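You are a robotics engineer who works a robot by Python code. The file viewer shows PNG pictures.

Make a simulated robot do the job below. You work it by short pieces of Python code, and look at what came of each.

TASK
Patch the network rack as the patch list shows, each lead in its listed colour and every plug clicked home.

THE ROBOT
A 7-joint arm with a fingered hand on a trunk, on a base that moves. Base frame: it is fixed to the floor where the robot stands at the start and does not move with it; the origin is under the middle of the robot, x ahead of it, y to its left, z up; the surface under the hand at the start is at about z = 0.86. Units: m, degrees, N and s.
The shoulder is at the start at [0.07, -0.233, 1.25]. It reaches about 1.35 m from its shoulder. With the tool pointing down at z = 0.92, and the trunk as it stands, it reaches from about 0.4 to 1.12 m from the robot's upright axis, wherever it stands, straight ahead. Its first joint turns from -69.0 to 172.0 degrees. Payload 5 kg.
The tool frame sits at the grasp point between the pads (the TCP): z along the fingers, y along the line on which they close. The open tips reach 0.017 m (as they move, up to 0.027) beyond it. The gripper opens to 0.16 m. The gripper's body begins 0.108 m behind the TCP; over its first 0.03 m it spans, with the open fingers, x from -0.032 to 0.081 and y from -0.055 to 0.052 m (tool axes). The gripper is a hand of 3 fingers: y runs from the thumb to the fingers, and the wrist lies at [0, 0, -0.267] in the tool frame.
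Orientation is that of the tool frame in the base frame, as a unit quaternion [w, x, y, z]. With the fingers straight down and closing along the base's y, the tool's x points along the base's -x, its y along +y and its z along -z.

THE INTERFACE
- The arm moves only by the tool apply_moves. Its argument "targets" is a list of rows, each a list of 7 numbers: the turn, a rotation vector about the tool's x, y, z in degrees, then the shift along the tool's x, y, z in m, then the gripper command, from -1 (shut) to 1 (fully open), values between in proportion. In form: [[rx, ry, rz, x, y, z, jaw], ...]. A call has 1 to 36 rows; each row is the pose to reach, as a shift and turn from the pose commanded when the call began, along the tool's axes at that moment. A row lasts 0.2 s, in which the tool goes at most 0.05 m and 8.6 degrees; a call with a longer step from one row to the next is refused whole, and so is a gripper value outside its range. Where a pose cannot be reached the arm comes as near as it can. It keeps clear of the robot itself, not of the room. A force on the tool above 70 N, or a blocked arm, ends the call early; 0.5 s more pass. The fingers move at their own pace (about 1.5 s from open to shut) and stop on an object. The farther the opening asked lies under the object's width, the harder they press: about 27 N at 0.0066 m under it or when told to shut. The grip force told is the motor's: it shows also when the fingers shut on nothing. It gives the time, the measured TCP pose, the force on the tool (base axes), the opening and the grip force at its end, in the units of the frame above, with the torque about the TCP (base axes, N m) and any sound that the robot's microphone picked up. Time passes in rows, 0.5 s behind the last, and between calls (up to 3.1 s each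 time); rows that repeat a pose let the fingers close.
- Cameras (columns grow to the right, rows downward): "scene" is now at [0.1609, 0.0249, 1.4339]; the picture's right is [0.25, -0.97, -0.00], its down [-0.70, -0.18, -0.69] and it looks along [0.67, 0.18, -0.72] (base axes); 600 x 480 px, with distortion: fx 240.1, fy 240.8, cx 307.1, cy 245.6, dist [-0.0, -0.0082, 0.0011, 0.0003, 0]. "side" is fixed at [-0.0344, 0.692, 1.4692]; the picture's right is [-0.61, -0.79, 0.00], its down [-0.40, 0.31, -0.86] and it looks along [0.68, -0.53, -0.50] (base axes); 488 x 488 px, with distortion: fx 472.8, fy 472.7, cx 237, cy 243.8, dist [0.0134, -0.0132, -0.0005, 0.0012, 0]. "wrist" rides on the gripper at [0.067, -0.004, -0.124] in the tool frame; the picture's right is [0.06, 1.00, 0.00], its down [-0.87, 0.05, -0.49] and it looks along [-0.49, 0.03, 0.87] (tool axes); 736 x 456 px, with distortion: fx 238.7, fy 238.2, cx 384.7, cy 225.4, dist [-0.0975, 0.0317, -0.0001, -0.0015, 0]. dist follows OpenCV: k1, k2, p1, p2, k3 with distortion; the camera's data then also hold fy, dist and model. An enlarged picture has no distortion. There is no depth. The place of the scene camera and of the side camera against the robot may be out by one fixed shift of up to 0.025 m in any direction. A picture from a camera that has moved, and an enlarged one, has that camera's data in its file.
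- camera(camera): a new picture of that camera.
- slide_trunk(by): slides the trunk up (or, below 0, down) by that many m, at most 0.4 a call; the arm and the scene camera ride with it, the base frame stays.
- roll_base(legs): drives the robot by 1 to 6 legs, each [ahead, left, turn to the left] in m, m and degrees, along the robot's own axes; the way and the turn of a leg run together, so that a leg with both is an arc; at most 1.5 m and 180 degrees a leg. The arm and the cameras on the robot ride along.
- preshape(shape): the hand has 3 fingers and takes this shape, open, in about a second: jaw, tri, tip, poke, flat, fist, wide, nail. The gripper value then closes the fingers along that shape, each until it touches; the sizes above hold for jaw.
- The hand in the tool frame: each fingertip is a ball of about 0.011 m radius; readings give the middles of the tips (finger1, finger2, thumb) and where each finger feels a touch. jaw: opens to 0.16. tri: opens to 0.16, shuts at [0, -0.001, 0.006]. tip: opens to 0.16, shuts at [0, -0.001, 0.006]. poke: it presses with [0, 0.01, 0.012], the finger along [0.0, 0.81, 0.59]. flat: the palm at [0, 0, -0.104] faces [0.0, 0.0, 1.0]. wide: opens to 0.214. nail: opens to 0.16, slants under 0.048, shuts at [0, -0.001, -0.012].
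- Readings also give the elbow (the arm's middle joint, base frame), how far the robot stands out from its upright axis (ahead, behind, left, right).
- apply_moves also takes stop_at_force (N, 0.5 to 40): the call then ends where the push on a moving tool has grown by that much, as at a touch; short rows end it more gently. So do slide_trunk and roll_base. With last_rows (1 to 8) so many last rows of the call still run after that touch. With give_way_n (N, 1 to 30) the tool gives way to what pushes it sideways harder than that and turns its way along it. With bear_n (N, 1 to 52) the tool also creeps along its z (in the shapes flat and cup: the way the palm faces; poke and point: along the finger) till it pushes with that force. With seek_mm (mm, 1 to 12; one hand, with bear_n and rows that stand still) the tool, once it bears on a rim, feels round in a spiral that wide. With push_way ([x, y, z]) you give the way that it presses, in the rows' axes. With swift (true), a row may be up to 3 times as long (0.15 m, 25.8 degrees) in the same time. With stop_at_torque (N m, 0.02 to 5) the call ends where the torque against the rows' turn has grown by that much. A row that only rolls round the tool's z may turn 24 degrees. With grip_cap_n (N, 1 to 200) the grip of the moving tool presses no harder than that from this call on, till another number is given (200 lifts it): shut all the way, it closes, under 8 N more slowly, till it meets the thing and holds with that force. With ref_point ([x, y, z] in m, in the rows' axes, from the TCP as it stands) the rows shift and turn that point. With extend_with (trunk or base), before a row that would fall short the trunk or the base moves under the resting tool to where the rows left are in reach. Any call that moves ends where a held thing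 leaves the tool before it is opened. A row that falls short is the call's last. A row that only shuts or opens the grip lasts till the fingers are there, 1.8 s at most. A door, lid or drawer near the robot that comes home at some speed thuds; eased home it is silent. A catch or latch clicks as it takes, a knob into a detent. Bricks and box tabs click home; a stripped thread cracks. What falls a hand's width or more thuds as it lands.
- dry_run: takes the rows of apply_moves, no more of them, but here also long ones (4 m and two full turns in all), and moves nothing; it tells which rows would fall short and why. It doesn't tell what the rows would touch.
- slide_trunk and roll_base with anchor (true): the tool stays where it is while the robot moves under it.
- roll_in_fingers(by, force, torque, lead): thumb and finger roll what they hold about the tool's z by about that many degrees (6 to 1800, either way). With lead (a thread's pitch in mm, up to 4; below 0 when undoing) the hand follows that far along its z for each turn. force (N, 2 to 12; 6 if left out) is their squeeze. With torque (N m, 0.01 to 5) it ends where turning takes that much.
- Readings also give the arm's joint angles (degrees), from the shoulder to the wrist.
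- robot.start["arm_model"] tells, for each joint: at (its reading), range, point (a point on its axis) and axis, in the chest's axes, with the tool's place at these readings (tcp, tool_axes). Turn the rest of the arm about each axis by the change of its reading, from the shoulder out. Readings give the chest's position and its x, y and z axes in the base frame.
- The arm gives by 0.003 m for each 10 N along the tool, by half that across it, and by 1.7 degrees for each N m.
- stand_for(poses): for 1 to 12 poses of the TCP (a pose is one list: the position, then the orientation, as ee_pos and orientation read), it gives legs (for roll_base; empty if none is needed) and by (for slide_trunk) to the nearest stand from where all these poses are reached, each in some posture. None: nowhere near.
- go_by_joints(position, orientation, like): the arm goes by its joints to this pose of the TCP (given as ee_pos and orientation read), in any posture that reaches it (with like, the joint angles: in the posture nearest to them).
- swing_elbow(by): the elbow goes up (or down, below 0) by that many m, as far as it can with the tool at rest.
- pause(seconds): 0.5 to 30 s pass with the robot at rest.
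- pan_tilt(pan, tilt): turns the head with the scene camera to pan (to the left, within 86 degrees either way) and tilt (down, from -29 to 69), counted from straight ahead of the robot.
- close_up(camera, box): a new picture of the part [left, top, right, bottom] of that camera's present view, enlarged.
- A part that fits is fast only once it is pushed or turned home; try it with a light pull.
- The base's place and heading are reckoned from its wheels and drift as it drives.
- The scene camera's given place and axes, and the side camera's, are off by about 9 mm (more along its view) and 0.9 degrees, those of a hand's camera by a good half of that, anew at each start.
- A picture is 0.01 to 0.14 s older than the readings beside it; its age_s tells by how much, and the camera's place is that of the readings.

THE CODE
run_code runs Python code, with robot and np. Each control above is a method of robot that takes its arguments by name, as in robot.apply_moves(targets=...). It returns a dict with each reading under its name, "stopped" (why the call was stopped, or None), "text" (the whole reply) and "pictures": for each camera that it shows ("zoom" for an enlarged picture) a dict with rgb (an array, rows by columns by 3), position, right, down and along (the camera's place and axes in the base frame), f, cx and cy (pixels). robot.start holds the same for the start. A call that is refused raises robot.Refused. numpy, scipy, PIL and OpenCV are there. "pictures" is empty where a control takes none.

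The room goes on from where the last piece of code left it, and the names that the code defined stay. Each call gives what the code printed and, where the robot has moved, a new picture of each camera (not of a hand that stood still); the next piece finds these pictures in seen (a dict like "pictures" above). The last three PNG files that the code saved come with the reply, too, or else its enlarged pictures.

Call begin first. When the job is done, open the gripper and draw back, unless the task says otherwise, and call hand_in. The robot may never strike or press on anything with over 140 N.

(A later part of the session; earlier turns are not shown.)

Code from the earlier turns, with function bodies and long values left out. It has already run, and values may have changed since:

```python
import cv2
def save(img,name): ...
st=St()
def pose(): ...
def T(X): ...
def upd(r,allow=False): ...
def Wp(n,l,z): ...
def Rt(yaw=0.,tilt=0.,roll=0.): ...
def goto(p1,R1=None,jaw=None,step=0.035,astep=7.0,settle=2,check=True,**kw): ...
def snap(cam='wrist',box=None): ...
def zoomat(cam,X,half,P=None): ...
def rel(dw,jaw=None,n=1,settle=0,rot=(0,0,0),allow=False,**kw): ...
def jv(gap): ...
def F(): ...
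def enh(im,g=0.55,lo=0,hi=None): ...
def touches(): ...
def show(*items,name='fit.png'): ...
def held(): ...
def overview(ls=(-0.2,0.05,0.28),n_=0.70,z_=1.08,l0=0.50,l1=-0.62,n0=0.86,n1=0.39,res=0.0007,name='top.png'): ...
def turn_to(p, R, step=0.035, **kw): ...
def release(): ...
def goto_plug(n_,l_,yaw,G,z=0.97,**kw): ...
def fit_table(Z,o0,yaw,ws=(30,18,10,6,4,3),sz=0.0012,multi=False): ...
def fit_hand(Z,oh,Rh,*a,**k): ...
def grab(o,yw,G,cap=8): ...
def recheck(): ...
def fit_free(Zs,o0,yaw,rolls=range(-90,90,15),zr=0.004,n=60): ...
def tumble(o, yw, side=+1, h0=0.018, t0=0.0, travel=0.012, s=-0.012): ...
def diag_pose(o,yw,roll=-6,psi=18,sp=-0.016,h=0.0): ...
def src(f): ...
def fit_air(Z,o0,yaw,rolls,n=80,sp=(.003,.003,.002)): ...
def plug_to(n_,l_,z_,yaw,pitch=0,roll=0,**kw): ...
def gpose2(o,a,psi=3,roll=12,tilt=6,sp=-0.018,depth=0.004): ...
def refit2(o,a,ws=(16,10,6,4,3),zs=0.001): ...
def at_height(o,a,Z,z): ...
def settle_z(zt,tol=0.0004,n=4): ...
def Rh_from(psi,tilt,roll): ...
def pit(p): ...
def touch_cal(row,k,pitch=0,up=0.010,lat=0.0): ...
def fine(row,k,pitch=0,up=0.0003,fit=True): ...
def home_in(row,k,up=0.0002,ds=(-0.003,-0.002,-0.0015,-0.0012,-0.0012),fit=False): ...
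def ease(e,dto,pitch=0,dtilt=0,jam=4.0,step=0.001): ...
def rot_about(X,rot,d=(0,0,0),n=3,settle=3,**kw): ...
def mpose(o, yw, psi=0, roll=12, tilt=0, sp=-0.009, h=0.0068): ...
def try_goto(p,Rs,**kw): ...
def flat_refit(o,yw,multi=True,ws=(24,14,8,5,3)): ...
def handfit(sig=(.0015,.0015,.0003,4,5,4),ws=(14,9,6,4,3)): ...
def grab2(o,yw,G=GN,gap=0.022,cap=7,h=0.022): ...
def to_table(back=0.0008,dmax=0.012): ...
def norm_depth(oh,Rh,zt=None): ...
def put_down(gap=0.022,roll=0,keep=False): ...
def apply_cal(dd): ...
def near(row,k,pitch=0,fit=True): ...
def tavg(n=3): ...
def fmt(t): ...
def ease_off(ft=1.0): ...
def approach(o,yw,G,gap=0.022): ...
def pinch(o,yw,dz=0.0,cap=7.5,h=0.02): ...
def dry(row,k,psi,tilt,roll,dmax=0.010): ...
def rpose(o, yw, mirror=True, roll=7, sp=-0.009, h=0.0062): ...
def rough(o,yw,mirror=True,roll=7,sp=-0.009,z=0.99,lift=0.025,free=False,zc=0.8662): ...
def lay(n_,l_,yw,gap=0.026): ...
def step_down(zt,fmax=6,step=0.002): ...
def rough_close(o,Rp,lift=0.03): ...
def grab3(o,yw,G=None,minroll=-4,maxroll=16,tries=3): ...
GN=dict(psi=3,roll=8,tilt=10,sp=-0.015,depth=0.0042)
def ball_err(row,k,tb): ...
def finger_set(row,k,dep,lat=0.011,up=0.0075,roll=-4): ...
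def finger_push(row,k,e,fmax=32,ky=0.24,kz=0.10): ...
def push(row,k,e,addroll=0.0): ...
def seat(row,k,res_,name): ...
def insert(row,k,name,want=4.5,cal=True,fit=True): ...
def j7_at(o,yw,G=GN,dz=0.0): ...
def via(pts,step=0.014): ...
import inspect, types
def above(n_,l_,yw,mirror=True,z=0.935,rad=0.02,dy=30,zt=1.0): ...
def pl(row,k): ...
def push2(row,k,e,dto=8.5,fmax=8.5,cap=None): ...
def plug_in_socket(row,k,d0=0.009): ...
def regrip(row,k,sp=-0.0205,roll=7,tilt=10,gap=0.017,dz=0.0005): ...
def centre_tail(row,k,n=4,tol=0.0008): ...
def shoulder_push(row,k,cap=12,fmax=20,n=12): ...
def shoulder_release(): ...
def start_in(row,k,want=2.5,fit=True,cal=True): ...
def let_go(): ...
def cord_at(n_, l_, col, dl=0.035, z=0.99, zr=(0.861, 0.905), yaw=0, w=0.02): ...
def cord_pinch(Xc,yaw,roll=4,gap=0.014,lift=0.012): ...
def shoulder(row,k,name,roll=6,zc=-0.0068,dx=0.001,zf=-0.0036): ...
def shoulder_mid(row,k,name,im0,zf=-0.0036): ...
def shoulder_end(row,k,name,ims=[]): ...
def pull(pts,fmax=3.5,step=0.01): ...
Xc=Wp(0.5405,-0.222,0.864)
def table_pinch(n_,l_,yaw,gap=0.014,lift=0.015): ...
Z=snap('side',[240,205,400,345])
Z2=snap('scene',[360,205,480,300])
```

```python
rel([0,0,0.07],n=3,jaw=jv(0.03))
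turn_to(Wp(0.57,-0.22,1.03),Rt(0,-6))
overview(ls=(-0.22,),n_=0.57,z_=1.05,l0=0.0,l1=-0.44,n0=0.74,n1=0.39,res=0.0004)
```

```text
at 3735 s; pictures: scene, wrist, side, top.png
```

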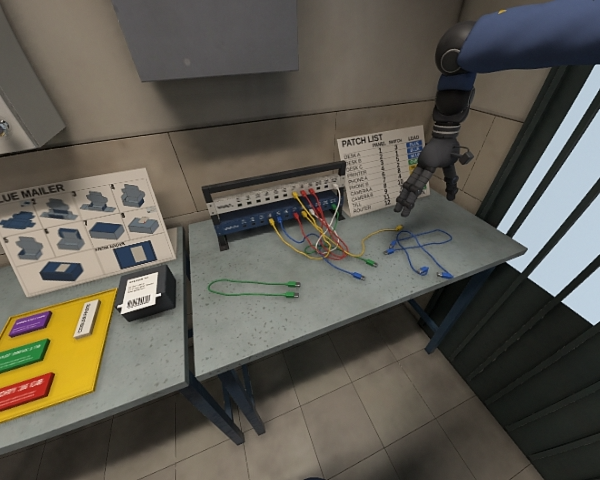

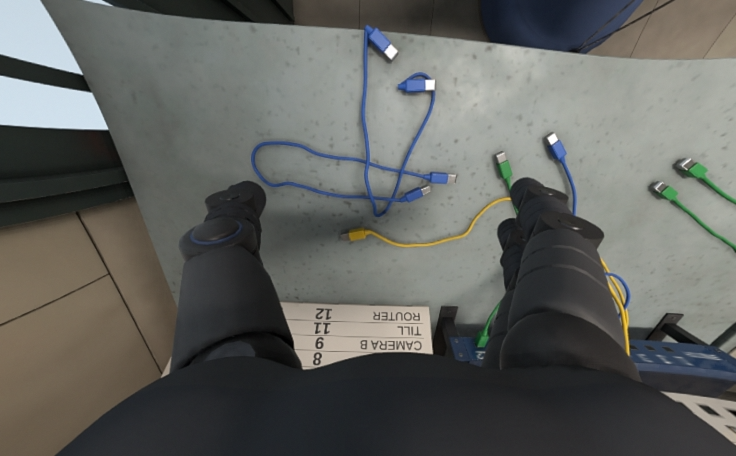

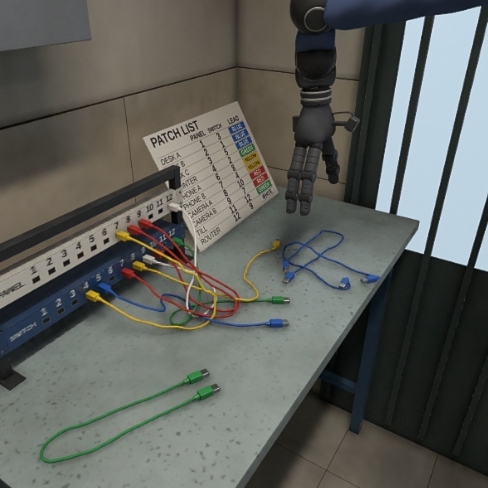

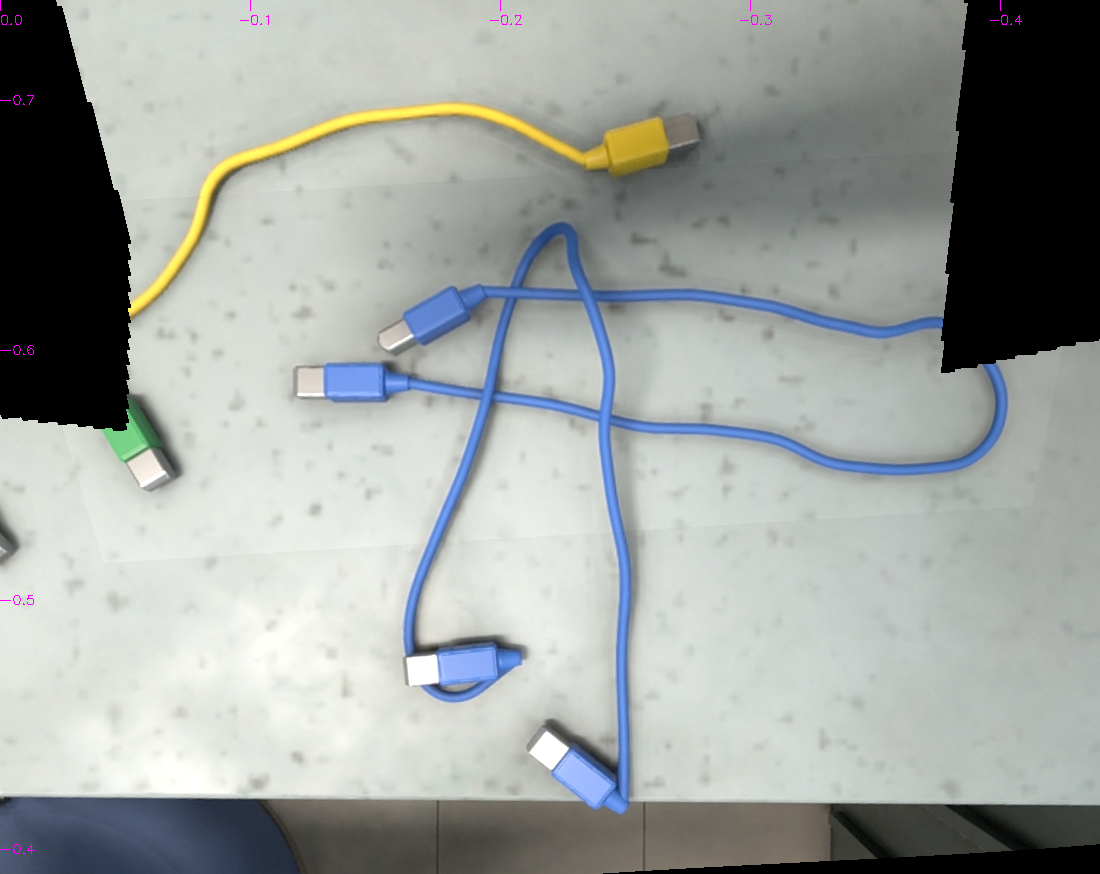

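```python
exec(inspect.getsource(rough).replace("setjaw(-1,n=1,grip_cap_n=5);upd(robot.pause(seconds=2))","(step_down(0.8648,fmax=4) if pose()[0][2]>0.8656 else None);setjaw(-1,n=1,grip_cap_n=5);upd(robot.pause(seconds=2))"))
o,yw=above(0.429,-0.233,50,False,z=0.94,zt=1.0,rad=0.008,dy=12)
rough(o,yw,mirror=False,roll=7,sp=-0.011,lift=0.02)
```

```text
found [ 0.4371 -0.2245  0.866 ] 50 0.57
plug [ 0.4372 -0.2231  0.8655] yaw 51.8 rms 0.66 sc 137 dz -1.3 | plug [ 0.4365 -0.2233  0.8654] yaw 52.1 rms 0.63 sc 150 dz -1.4 | plug [ 0.4367 -0.224   0.8656] yaw 52.1 rms 0.70 sc 175 dz -1.1 | 0.8653:[0.4, -0.4, -0.0] [None, None, None]
closed z 0.8655 [[12.7, 5.0, -5.1], [-11.2, 5.3, -2.1], [3.0, -8.5, -3.9]]
lifted 4.6 [[12.1, 5.1, -5.1], [-10.9, 5.0, -1.7], [4.9, -9.2, -2.8]]
at 3755 s; pictures: scene, wrist, side, fit.png
```

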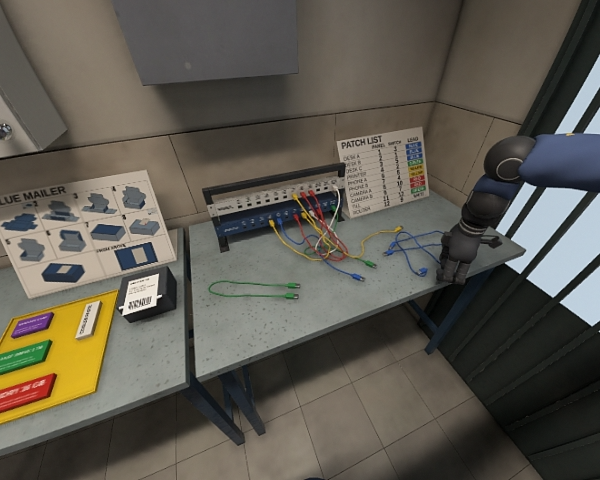

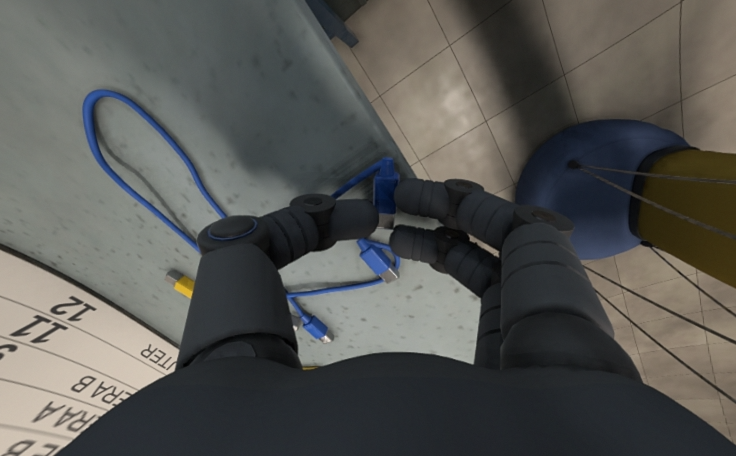

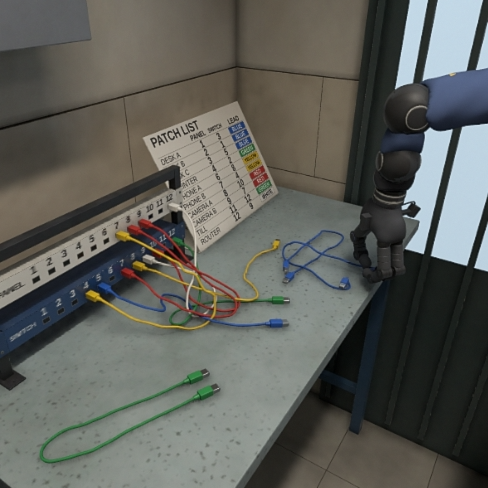

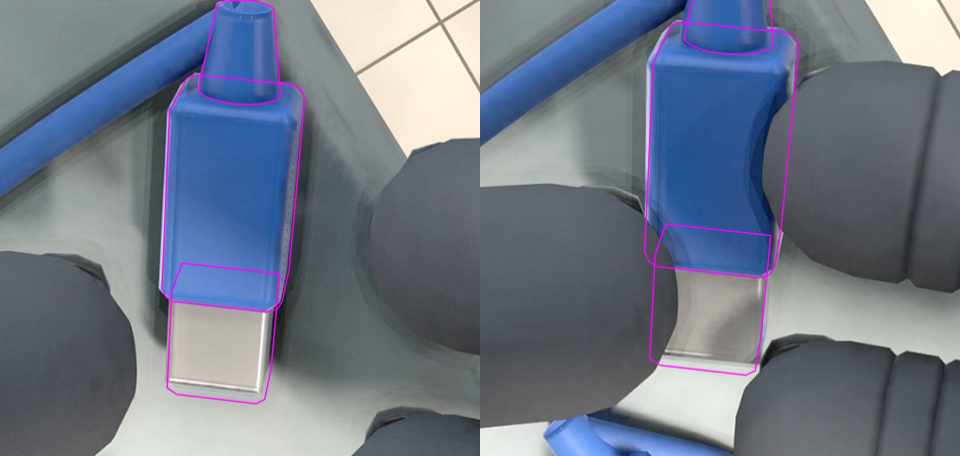

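```python
via([(0.455,-0.235,0.93,52,0),(0.52,-0.25,1.02,50,0),(0.61,-0.28,1.06,25,0),(0.69,-0.33,1.01,-25,0),(0.735,-0.375,0.93,-52,0),(0.745,-0.395,0.89,-55,0)])
Z=snap('side',[240,190,400,330]);Z2=snap('scene',[360,195,480,295]);show(enh(Z['rgb'],0.8),enh(Z2['rgb'],0.8));print(T(np.array(st.r['elbow'])))
```

```text
[[9.3, 5.2, -2.7], None, [5.9, -8.8, -2.5]] [-0.1 -0.2 -0.3]
[ 0.3718 -0.2332  1.3397]
at 3770 s; pictures: scene, wrist, side, fit.png
```

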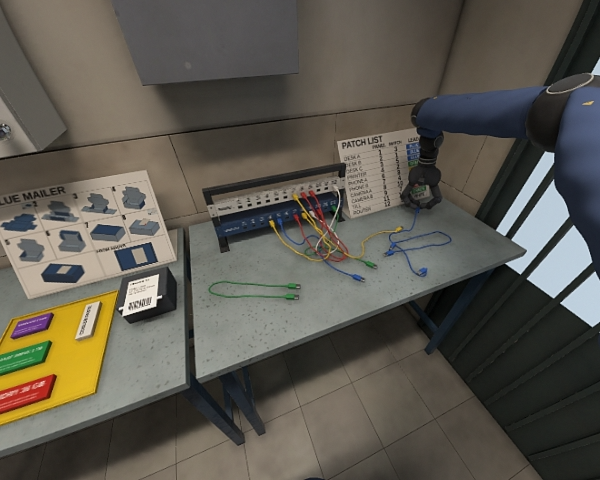

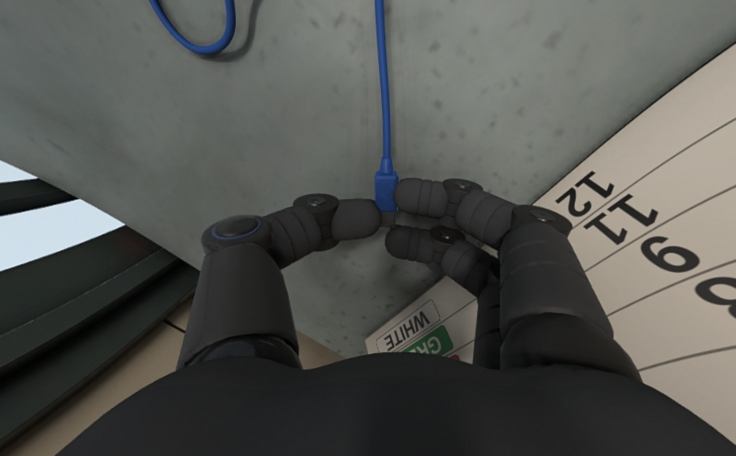

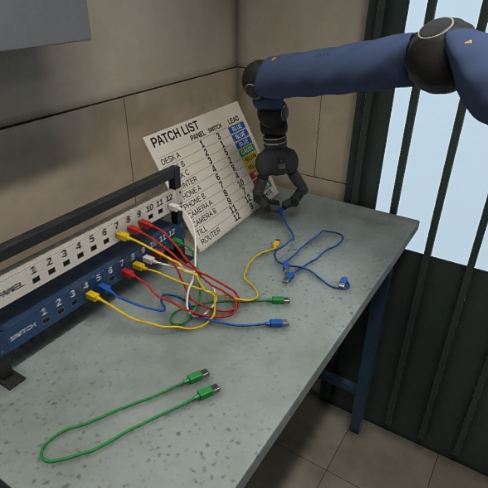

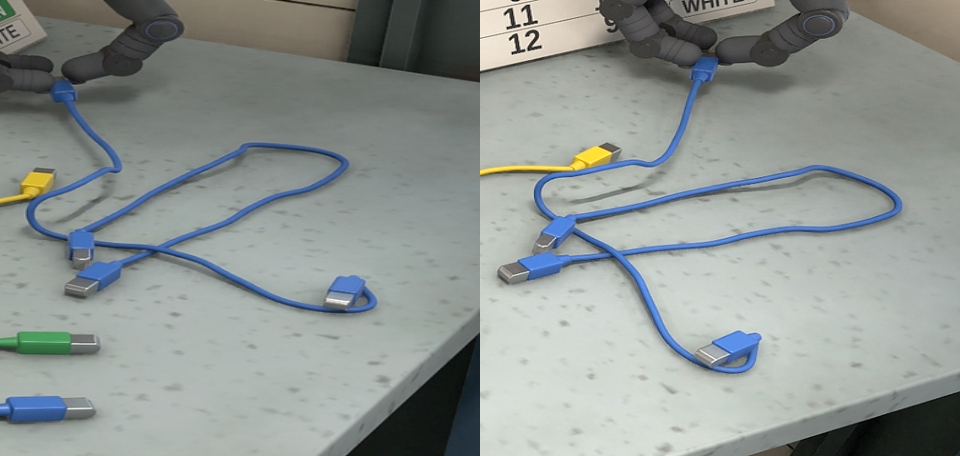

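```python
o,yw=lay(0.743,-0.393,-55);oB3=o.copy()
p,R=pose();goto(Wp(0.70,-0.34,0.98),R,settle=0)
o,yw=above(0.612,-0.172,120,True,z=0.945,zt=1.0,rad=0.012,dy=24)
```

```text
STOPPED: stopped in row 7: the force on the tool changed by as much as was asked; the commanded pose now lies on the row's line, as far along as the tool got
laid [ 0.7437 -0.3926  0.8674]
found [ 0.6061 -0.1648  0.866 ] 120 0.55
plug [ 0.604  -0.166   0.8659] yaw 125.8 rms 0.87 sc 83 dz -0.1 |
at 3786 s; pictures: scene, wrist, side, fit.png
```

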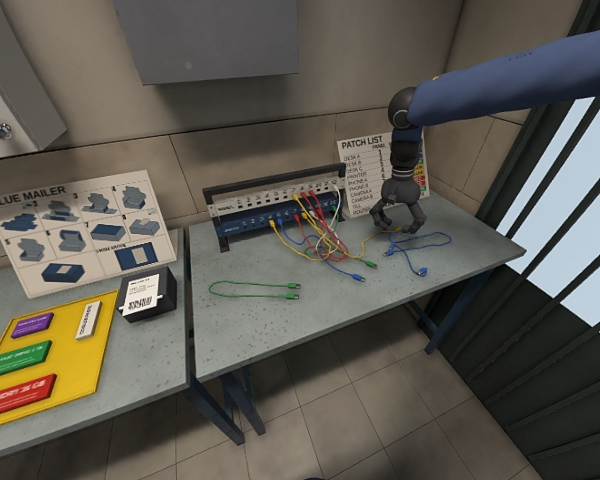

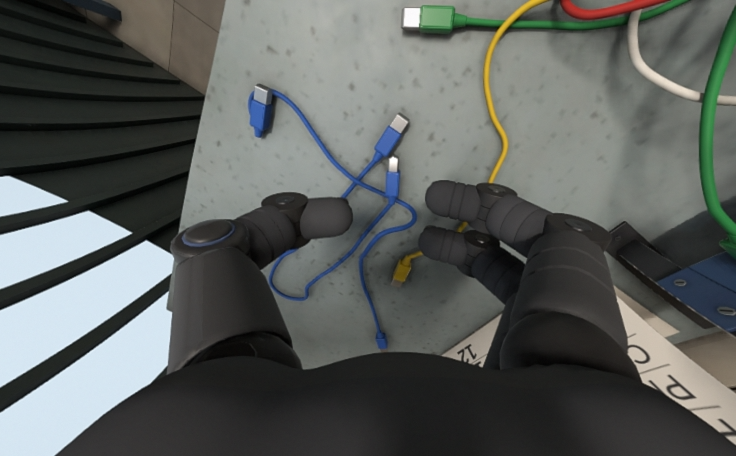

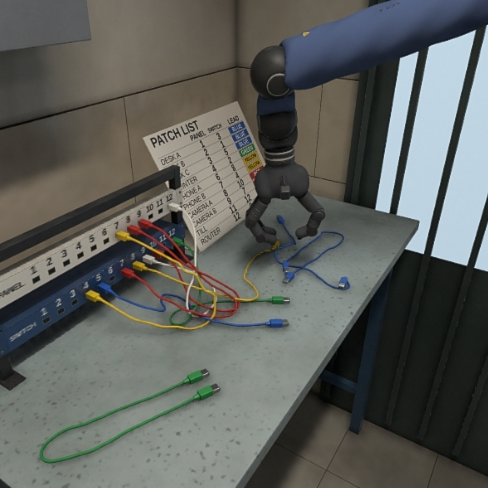

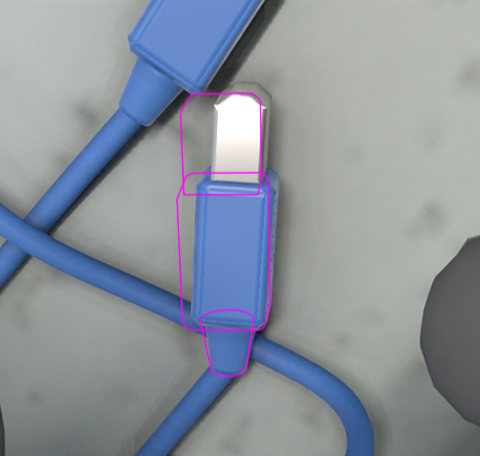

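```python
rough(o,yw,mirror=True,roll=7,lift=0.03)
via([(0.575,-0.205,0.92,130,0),(0.52,-0.235,0.90,135,0),(0.505,-0.255,0.885,138,0)])
o,yw=lay(0.503,-0.256,138)
rel([0,0,0.08],n=3)
overview(ls=(-0.26,),n_=0.64,z_=1.09,l0=-0.02,l1=-0.50,n0=0.82,n1=0.41,res=0.0005)
```

```text
plug [ 0.6056 -0.1646  0.8656] yaw 121.8 rms 0.70 sc 77 dz -1.0 | plug [ 0.6076 -0.1651  0.8653] yaw 120.4 rms 0.71 sc 121 dz -5.5 | 0.8646:[0.0, 0.3, -0.3] [None, None, None]
closed z 0.8647 [[13.1, 3.9, -7.9], [-13.0, 3.5, -9.4], [-0.9, -7.7, -8.7]]
lifted 5.2 [[13.6, 3.4, -2.9], [-11.5, 4.4, -5.0], [-6.5, -8.3, -3.3]]
[[14.3, 2.8, -2.7], [-11.6, 3.6, -4.6], [-5.9, -8.4, -3.0]] [-0.3  0.  -0.6]
STOPPED: stopped in row 8: the force on the tool changed by as much as was asked; the commanded pose now lies on the row's line, as far along as the tool got
laid [ 0.5046 -0.2563  0.8693]
at 3819 s; pictures: scene, wrist, side, fit.png, top.png
```

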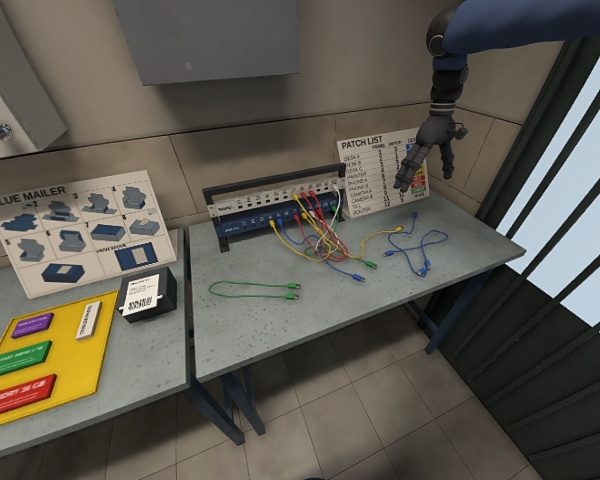

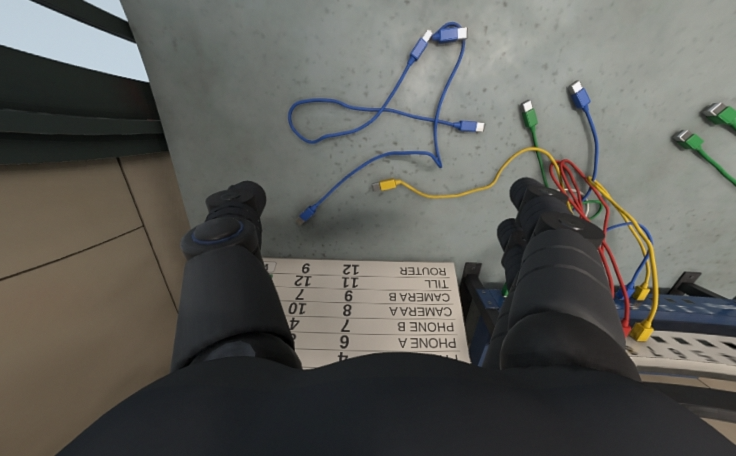

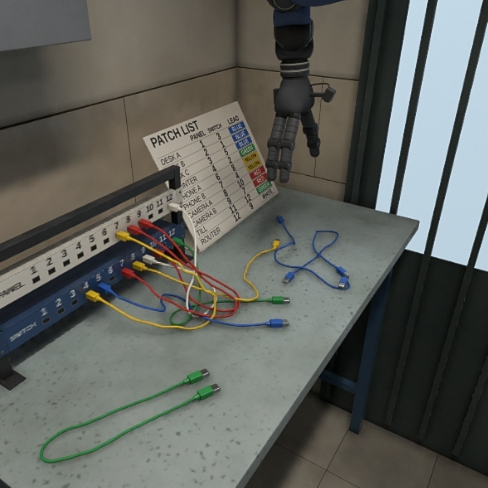

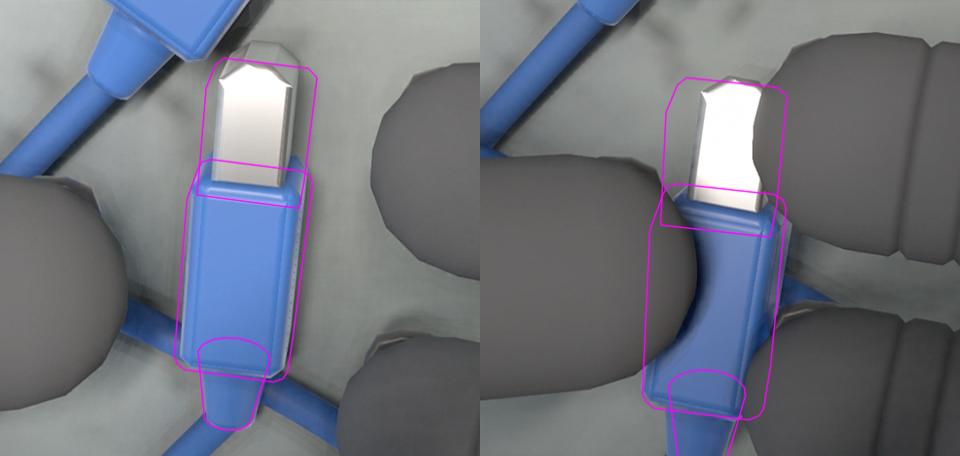

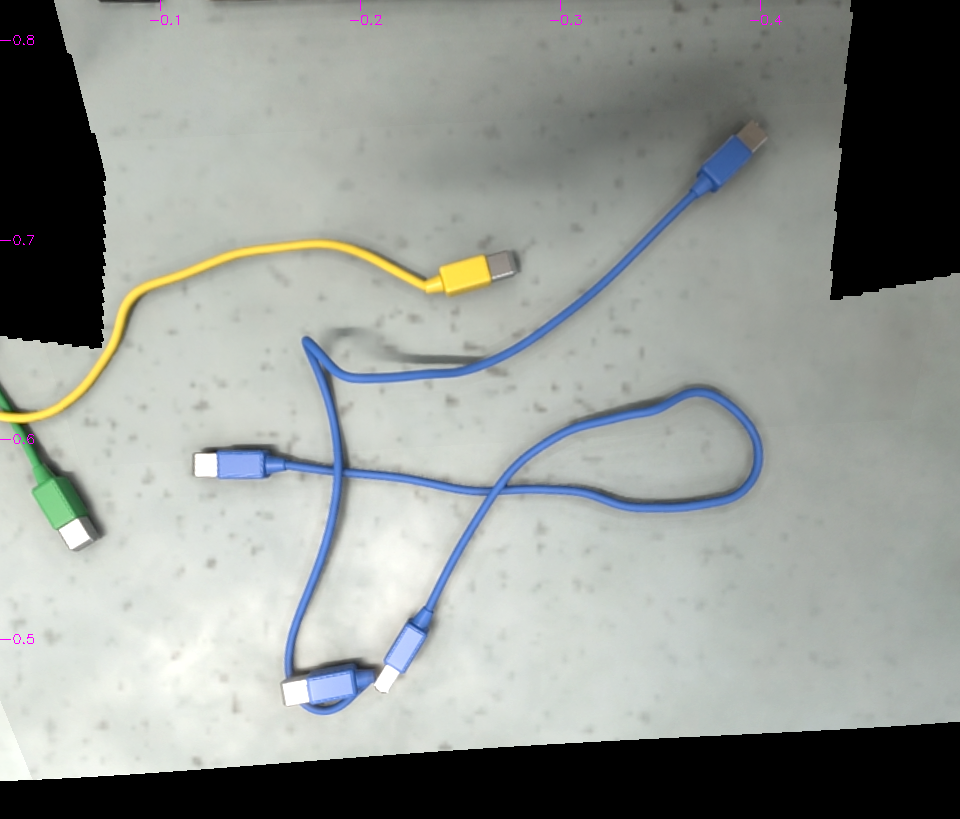

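```python
st.col='blue'
o,yw=goto_plug(0.737,-0.383,-46,GN,z=1.02,rad=0.012,dy=20)
```

```text
found [ 0.7447 -0.391   0.866 ] -46 0.63
plug [ 0.746  -0.3908  0.8656] yaw -45.8 rms 0.95 sc 163 dz -1.1 |
at 3826 s; pictures: scene, wrist, side, fit.png
```

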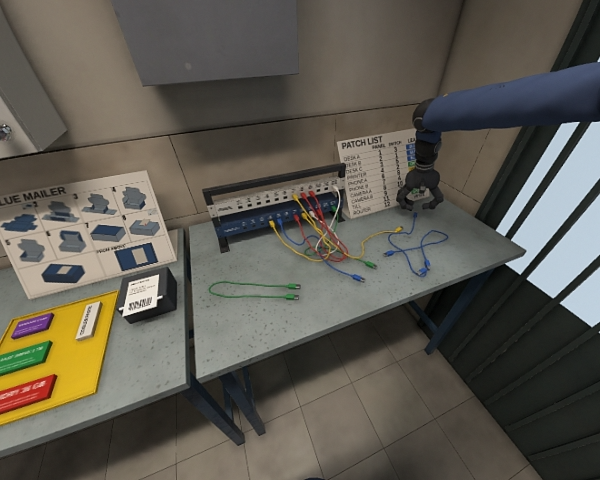

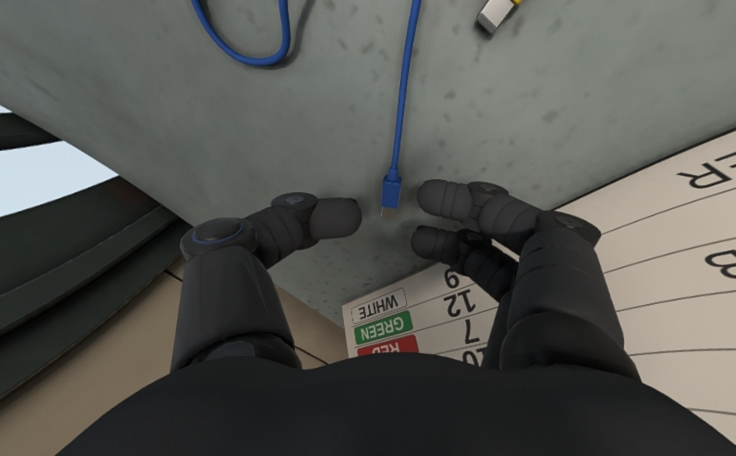

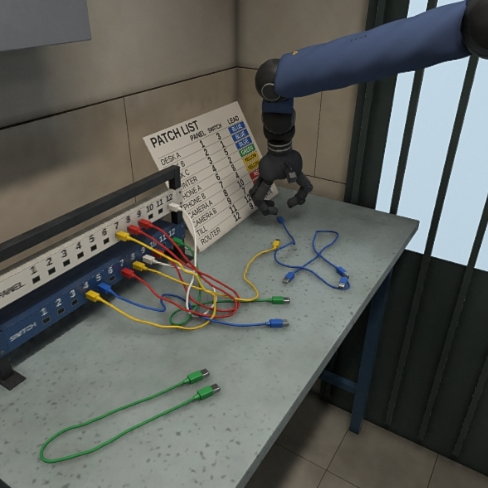

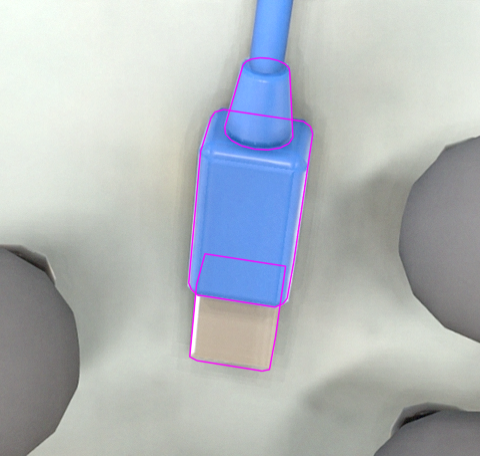

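```python
ok=grab3(o,yw,minroll=-2,maxroll=12);print(ok)
```

```text
plug [ 0.7448 -0.3892  0.8654] yaw -45.8 rms 1.03 sc 197 dz -1.4 |  err [-0.6 -0.2 -9.9]
plug [ 0.7448 -0.3902  0.8657] yaw -45.5 rms 0.71 sc 198 dz -0.8 |  err [-0.6 -0.5 -1.2]
STOPPED: stopped in row 8: the force on the tool changed by as much as was asked; the commanded pose now lies on the row's line, as far along as the tool got
table f 0.2 z 0.8652 [False, False, False]
 closed [[9.1, 0.8, -1.9], [-9.1, 3.8, -0.8], [-2.6, -9.7, -2.8]]
 closed [[8.8, 1.9, -2.1], [-9.5, 5.9, -2.0], [-2.0, -9.4, -4.7]]
 closed [[9.0, 0.8, -1.3], [-16.9, 5.9, -4.9], [0.3, -9.1, -7.3]]
in hand d mm [-1.7  1.2  0. ] ypr [ 3.6 -1.3 -1. ] rms 0.60 score 99 sd [0.2 0.1 0.3 0.2 0.3 0.6]
oh [-22.5   1.4   1.6] [-1.3 11.7  7.2]
 lifted 5.2 [[9.2, 2.3, -0.8], [-15.5, 6.6, -2.0], [0.1, -6.6, -7.3]]
in hand d mm [ 0.3 -0.   0.3] ypr [-3.5 -4.2 -6.1] rms 0.84 score 86 sd [0.2 0.  0.3 0.2 0.4 1.1]
oh [-21.9   0.3   3.5] psi,tilt,roll [ 0.4 16.   1. ] 5.2 [[-31.1, 2.2, -4.4], [-7.5, 6.8, 3.3], [-24.0, -7.2, 3.8]]
== try 0 bad [ 0.4 16.   1. ]
STOPPED: stopped in row 8: the force on the tool changed by as much as was asked; the commanded pose now lies on the row's line, as far along as the tool got
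down [ 0.7456 -0.3894  0.8683]
plug [ 0.7472 -0.3887  0.8656] yaw -46.3 rms 1.04 sc 192 dz -1.1 |  err [  1.8   1.5 -11.5]
plug [ 0.7463 -0.3886  0.8655] yaw -46.4 rms 0.86 sc 208 dz -1.1 |  err [-1.6 -1.2 -0.9]
plug [ 0.7476 -0.3897  0.8656] yaw -46.4 rms 1.06 sc 206 dz -0.9 |  err [ 0.9  0.4 -0.2]
STOPPED: stopped in row 6: the force on the tool changed by as much as was asked; the commanded pose now lies on the row's line, as far along as the tool got
table f 0.4 z 0.8657 [False, False, False]
 closed [[9.4, 3.1, -2.1], [-9.2, 5.0, -1.6], [-3.8, -9.3, -4.2]]
 closed [[9.0, 3.8, -1.7], [-9.3, 6.0, -1.3], [-1.9, -7.9, -4.0]]
 closed [[9.3, 0.9, -1.0], [-13.3, 6.1, -5.3], [-0.1, -9.5, -7.1]]
in hand d mm [-1.4  0.5 -0. ] ypr [ 2.3 -1.1  0.1] rms 0.55 score 103 sd [0.2 0.  0.3 0.2 0.3 0.6]
oh [-23.6   0.4   2.5] [ 0.9 11.3  8.2]
 lifted 7.3 [[9.1, 1.1, -0.9], [-10.2, 5.7, -0.8], [-2.9, -9.4, -4.2]]
in hand d mm [0.9 0.  0.2] ypr [ 0.6 -7.2  1.5] rms 0.58 score 79 sd [0.2 0.1 0.3 0.2 0.3 0.7]
oh [-22.3   1.    5.4] psi,tilt,roll [ 0.8 18.5  9.8] 7.3 [[-32.2, 0.2, -4.6], [-13.1, 5.3, 0.7], [-21.9, -9.3, 4.2]]
== try 1 bad [ 0.8 18.5  9.8]
STOPPED: stopped in row 7: the force on the tool changed by as much as was asked; the commanded pose now lies on the row's line, as far along as the tool got
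down [ 0.7474 -0.388   0.867 ]
plug [ 0.7482 -0.3897  0.8653] yaw -45.1 rms 1.01 sc 200 dz -2.0 |  err [  1.2   0.5 -10.1]
plug [ 0.7479 -0.387   0.8653] yaw -45.1 rms 0.86 sc 209 dz -2.4 |  err [-0.4  0.3 -0.5]
STOPPED: stopped in row 10: the force on the tool changed by as much as was asked; the commanded pose now lies on the row's line, as far along as the tool got
table f 0.1 z 0.8654 [False, False, False]
 closed [[10.1, 1.0, -1.7], [-8.8, 2.9, -1.2], [-5.3, -10.9, -2.1]]
 closed [[8.8, 4.5, -2.6], [-10.0, 6.3, -2.2], [-1.9, -7.2, -4.9]]
 closed [[12.0, 2.9, -2.1], [-13.0, 5.1, -6.6], [1.1, -9.0, -8.1]]
in hand d mm [-3.2  1.4 -0.1] ypr [ 1.7 -1.5  0.9] rms 0.59 score 112 sd [0.2 0.  0.3 0.1 0.3 0.5]
oh [-22.2  -0.4   1.2] [ 1.4 11.2  9.3]
 lifted 7.3 [[8.7, 2.0, -1.7], [-10.0, 6.2, -1.8], [-2.0, -8.1, -6.2]]
in hand d mm [0.4 0.5 0.1] ypr [-2.6 -3.2 -9. ] rms 0.73 score 90 sd [0.2 0.  0.3 0.1 0.4 0.8]
oh [-21.9  -0.8   3.2] psi,tilt,roll [ 1.6 14.8  0.2] 7.3 [[-30.3, 2.0, -3.0], [-13.4, 6.9, 1.8], [-21.1, -7.6, 4.0]]
== try 2 OK [ 1.6 14.8  0.2]
True
at 3941 s; pictures: scene, wrist, side, fit.png
```

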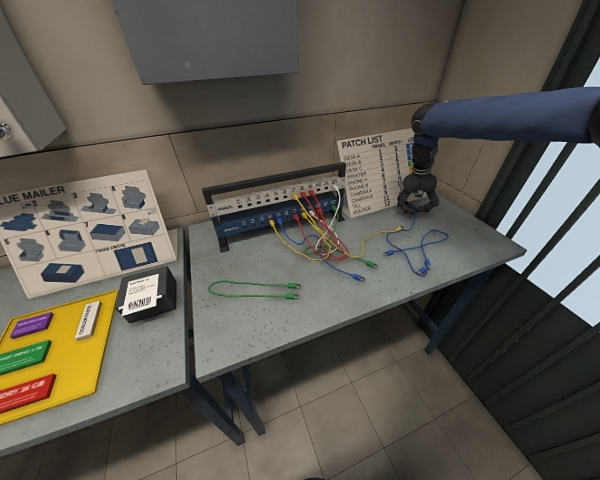

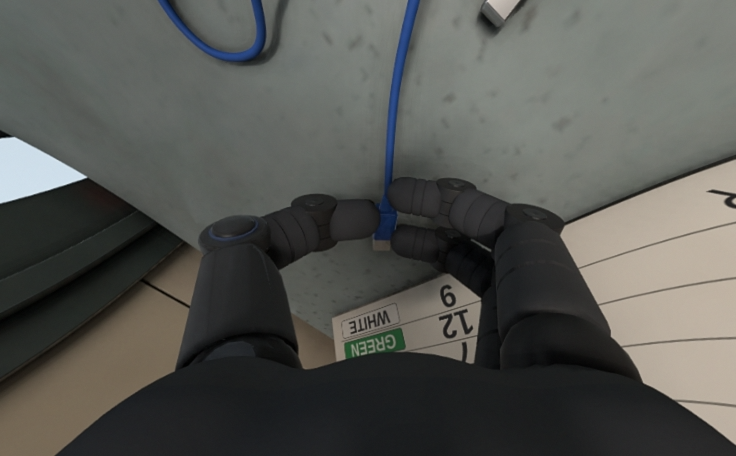

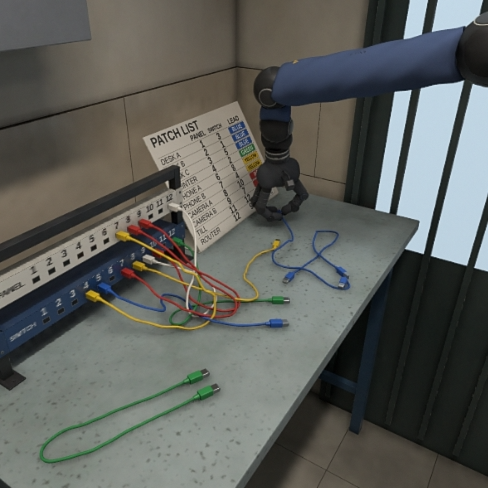

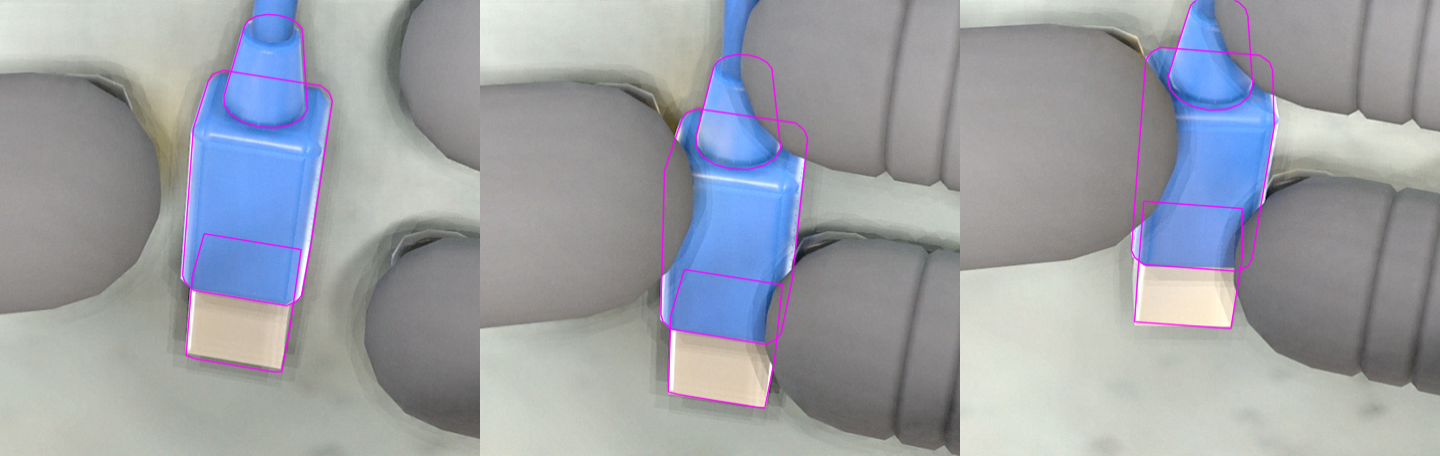

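```python
def trunk(by):
    upd(robot.slide_trunk(by=by));held();p,R=pose();print('plug',T(p+R@st.oh).round(3),'elbow',T(np.array(st.r['elbow'])).round(2),st.r['trunk travel left (down, up)'],fmt(touches()))
via([(0.715,-0.35,0.95,-46,0),(0.66,-0.28,1.04,-40,0),(0.62,-0.23,1.08,-30,0)])
trunk(0.10)
via([(0.575,-0.195,1.18,-15,0)])
trunk(0.13);upd(robot.pause(seconds=1))
```

```text
[[9.3, 1.7, -2.0], [-10.2, 5.3, -2.2], [-1.7, -8.6, -6.1]] [ 0.1  0.1 -0.2]
plug [ 0.621 -0.23   1.179] elbow [ 0.13 -0.34  1.56] [-0.747, 0.193] [[9.6, 2.7, -1.7], [-9.6, 5.7, -2.1], [-2.2, -8.2, -6.4]]
[[8.1, 2.2, -2.5], [-9.3, 5.8, -2.3], [-1.5, -8.3, -6.4]] [ 0.1  0.1 -0.4]
plug [ 0.574 -0.196  1.312] elbow [ 0.09 -0.36  1.68] [-0.877, 0.063] [[9.2, 1.6, -1.4], [-9.9, 6.3, -1.8], [-2.1, -7.4, -5.9]]
at 3957 s; pictures: scene, wrist, side
```

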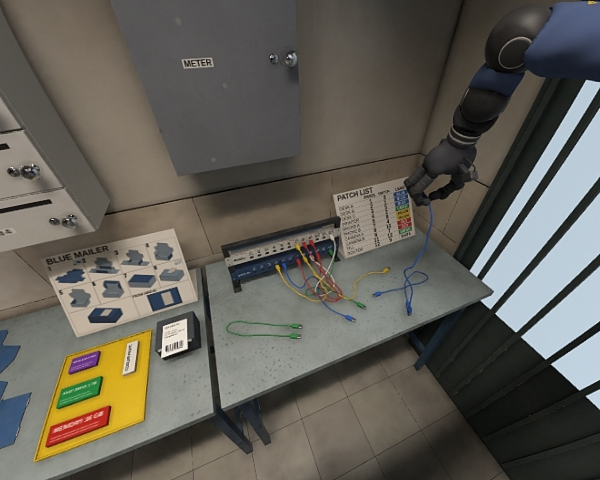

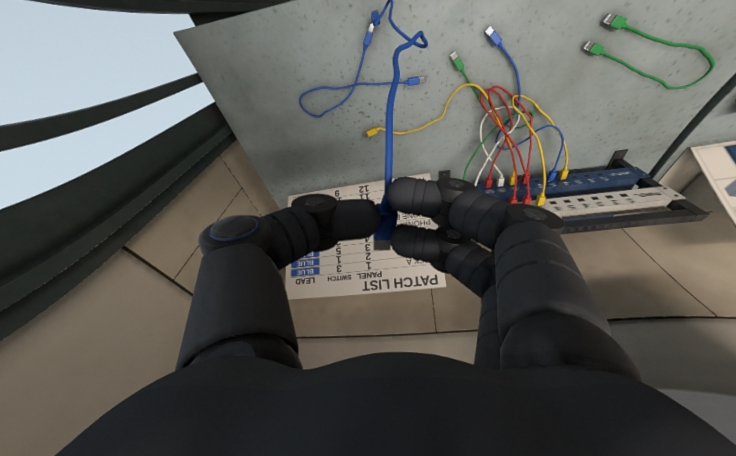

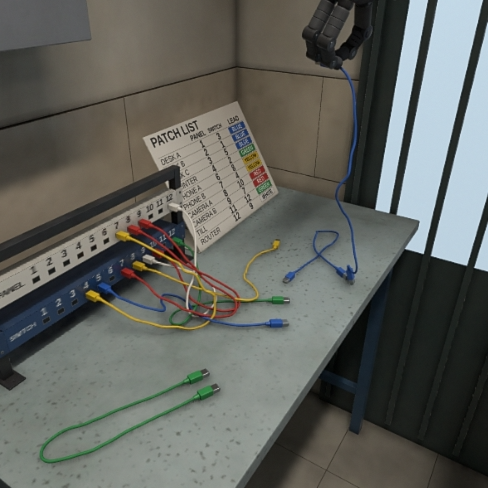

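```python
trunk(0.05)
via([(0.575,-0.08,1.365,-15,0),(0.57,0.03,1.365,-25,0)]);upd(robot.pause(seconds=1.5))
Z=snap('side',[180,220,400,440]);show(enh(Z['rgb'],0.8))
```

```text
plug [ 0.575 -0.196  1.362] elbow [ 0.08 -0.36  1.73] [-0.927, 0.013] [[9.7, 1.9, -1.4], [-10.0, 6.4, -1.8], [-2.1, -7.4, -6.2]]
[[8.2, 2.8, -1.3], [-11.5, 6.2, -1.6], [-1.8, -8.7, -6.3]] [ 0.  -0.4 -0.1]
at 3967 s; pictures: scene, wrist, side, fit.png
```

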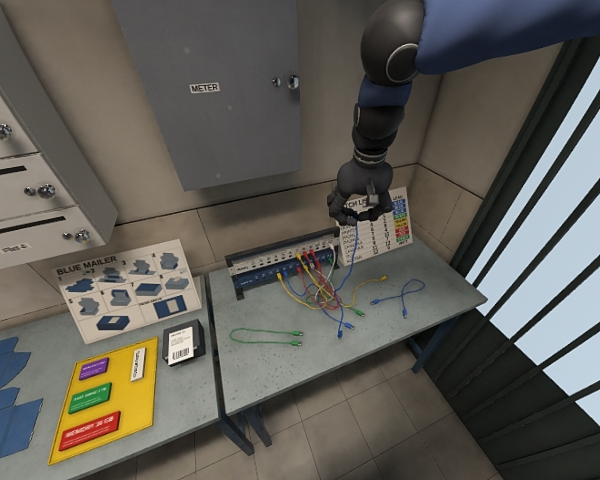

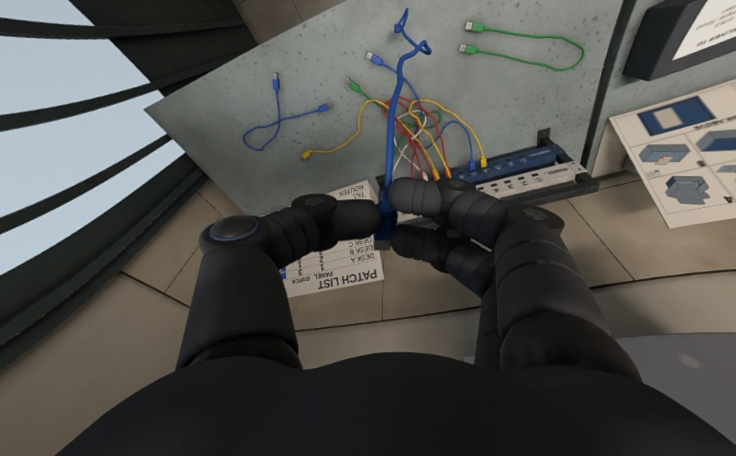

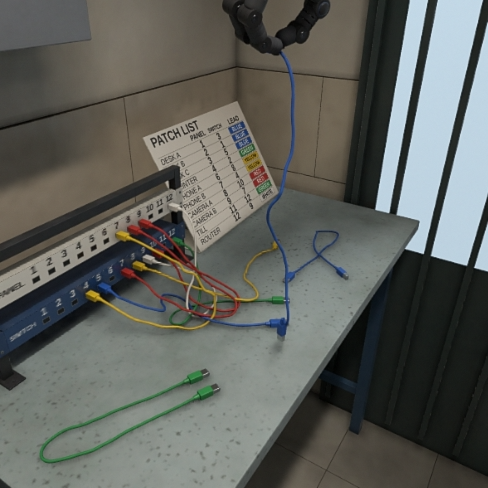

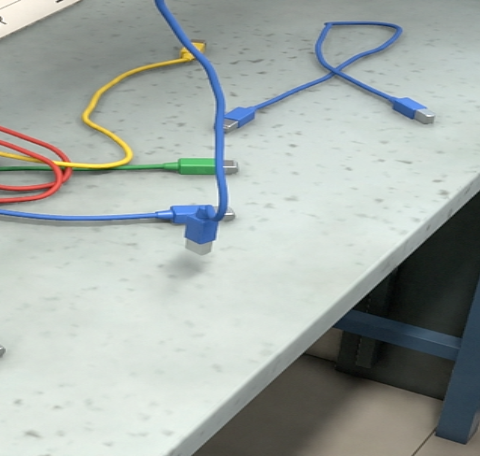

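```python
via([(0.535,0.01,1.355,-30,0),(0.535,0.04,1.33,-35,0)])
trunk(-0.04);via([(0.535,0.10,1.29,-40,0)])
trunk(-0.06);via([(0.545,0.16,1.23,-35,0)])
trunk(-0.08);via([(0.58,0.20,1.15,-20,0)])
Z=snap('side',[120,220,360,460]);show(enh(Z['rgb'],0.8))
```

```text
[[8.3, 2.4, -1.6], [-11.6, 6.3, -2.3], [-2.5, -7.6, -6.5]] [ 0.1  0.1 -0.5]
plug [0.537 0.042 1.291] elbow [ 0.25 -0.24  1.78] [-0.887, 0.053] [[9.3, 1.5, -0.6], [-11.6, 5.7, -2.3], [-2.1, -8.3, -5.8]]
[[8.6, 2.3, -0.9], [-11.3, 5.9, -1.7], [-1.5, -7.5, -6.0]] [ 0.2  0.1 -0.4]
plug [0.533 0.1   1.23 ] elbow [ 0.3  -0.19  1.74] [-0.827, 0.113] [[9.5, 2.2, -1.4], [-10.8, 5.3, -2.4], [-1.2, -8.3, -5.4]]
[[8.9, 2.3, -0.8], [-11.5, 5.5, -1.8], [-2.5, -8.1, -5.7]] [ 0.  -0.4 -0.3]
plug [0.545 0.159 1.148] elbow [ 0.33 -0.14  1.68] [-0.747, 0.193] [[9.3, 1.6, -0.7], [-10.9, 5.8, -2.3], [-1.7, -7.6, -6.1]]
[[8.8, 2.4, -1.5], [-11.1, 6.2, -2.1], [-1.5, -7.1, -6.5]] [-0.2 -0.2 -0.4]
at 3986 s; pictures: scene, wrist, side, fit.png
```

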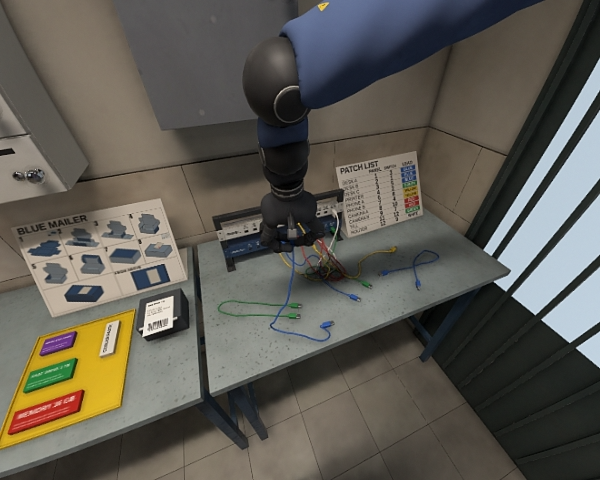

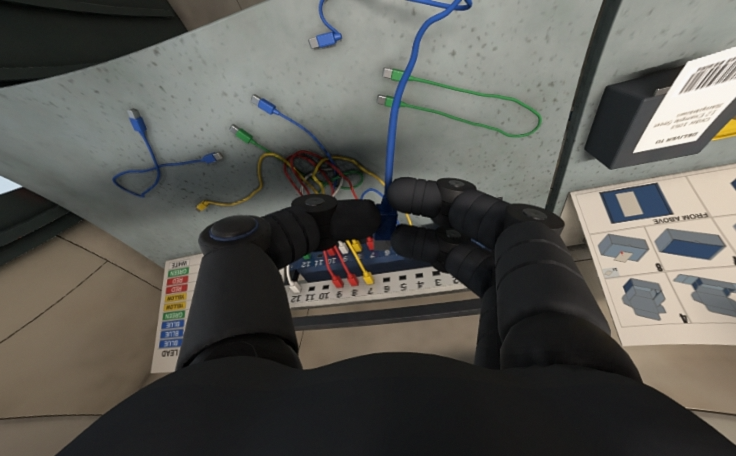

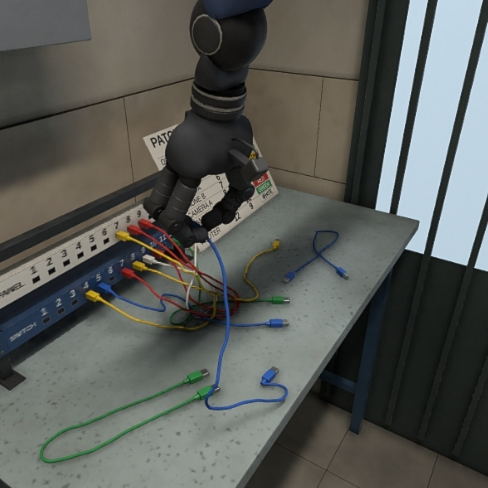

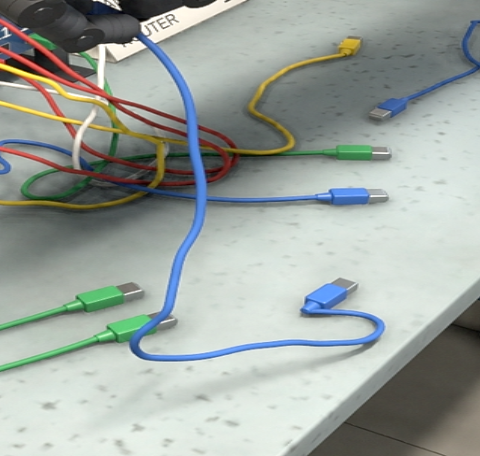

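```python
via([(0.62,0.12,1.15,-15,0)]);trunk(-0.10)
via([(0.66,0.13,1.04,-5,0),(0.70,0.19,1.02,5,0),(0.73,0.235,0.975,0,0),(0.776,pl('S',3)[1],0.944,0,0)])
im0=handfit()
Z=snap('side',[60,250,290,470]);show(enh(Z['rgb'],0.8),im0)
```

```text
[[9.5, 1.9, -1.2], [-11.2, 6.5, -2.2], [-1.9, -8.3, -6.9]] [-0.  -0.1 -0.2]
plug [0.618 0.121 1.05 ] elbow [ 0.31 -0.2   1.55] [-0.647, 0.293] [[9.2, 1.8, -1.2], [-11.3, 5.6, -1.6], [-2.1, -8.4, -5.8]]
[[8.7, 2.2, -1.0], [-11.1, 5.8, -1.9], [-1.9, -7.5, -6.7]] [0.3 0.1 0.1]
in hand d mm [0.  0.3 0.3] ypr [-0.5  0.8 -5. ] rms 0.66 score 102 sd [0.2 0.  0.3 0.1 0.3 0.6]
oh [-21.8  -0.8   3. ] psi,tilt,roll [ 0.9 14.2 -5. ] 7.4 [[-30.6, 2.2, -3.4], [-11.8, 6.0, 2.6], [-21.4, -7.8, 3.9]]
at 4000 s; pictures: scene, wrist, side, fit.png
```

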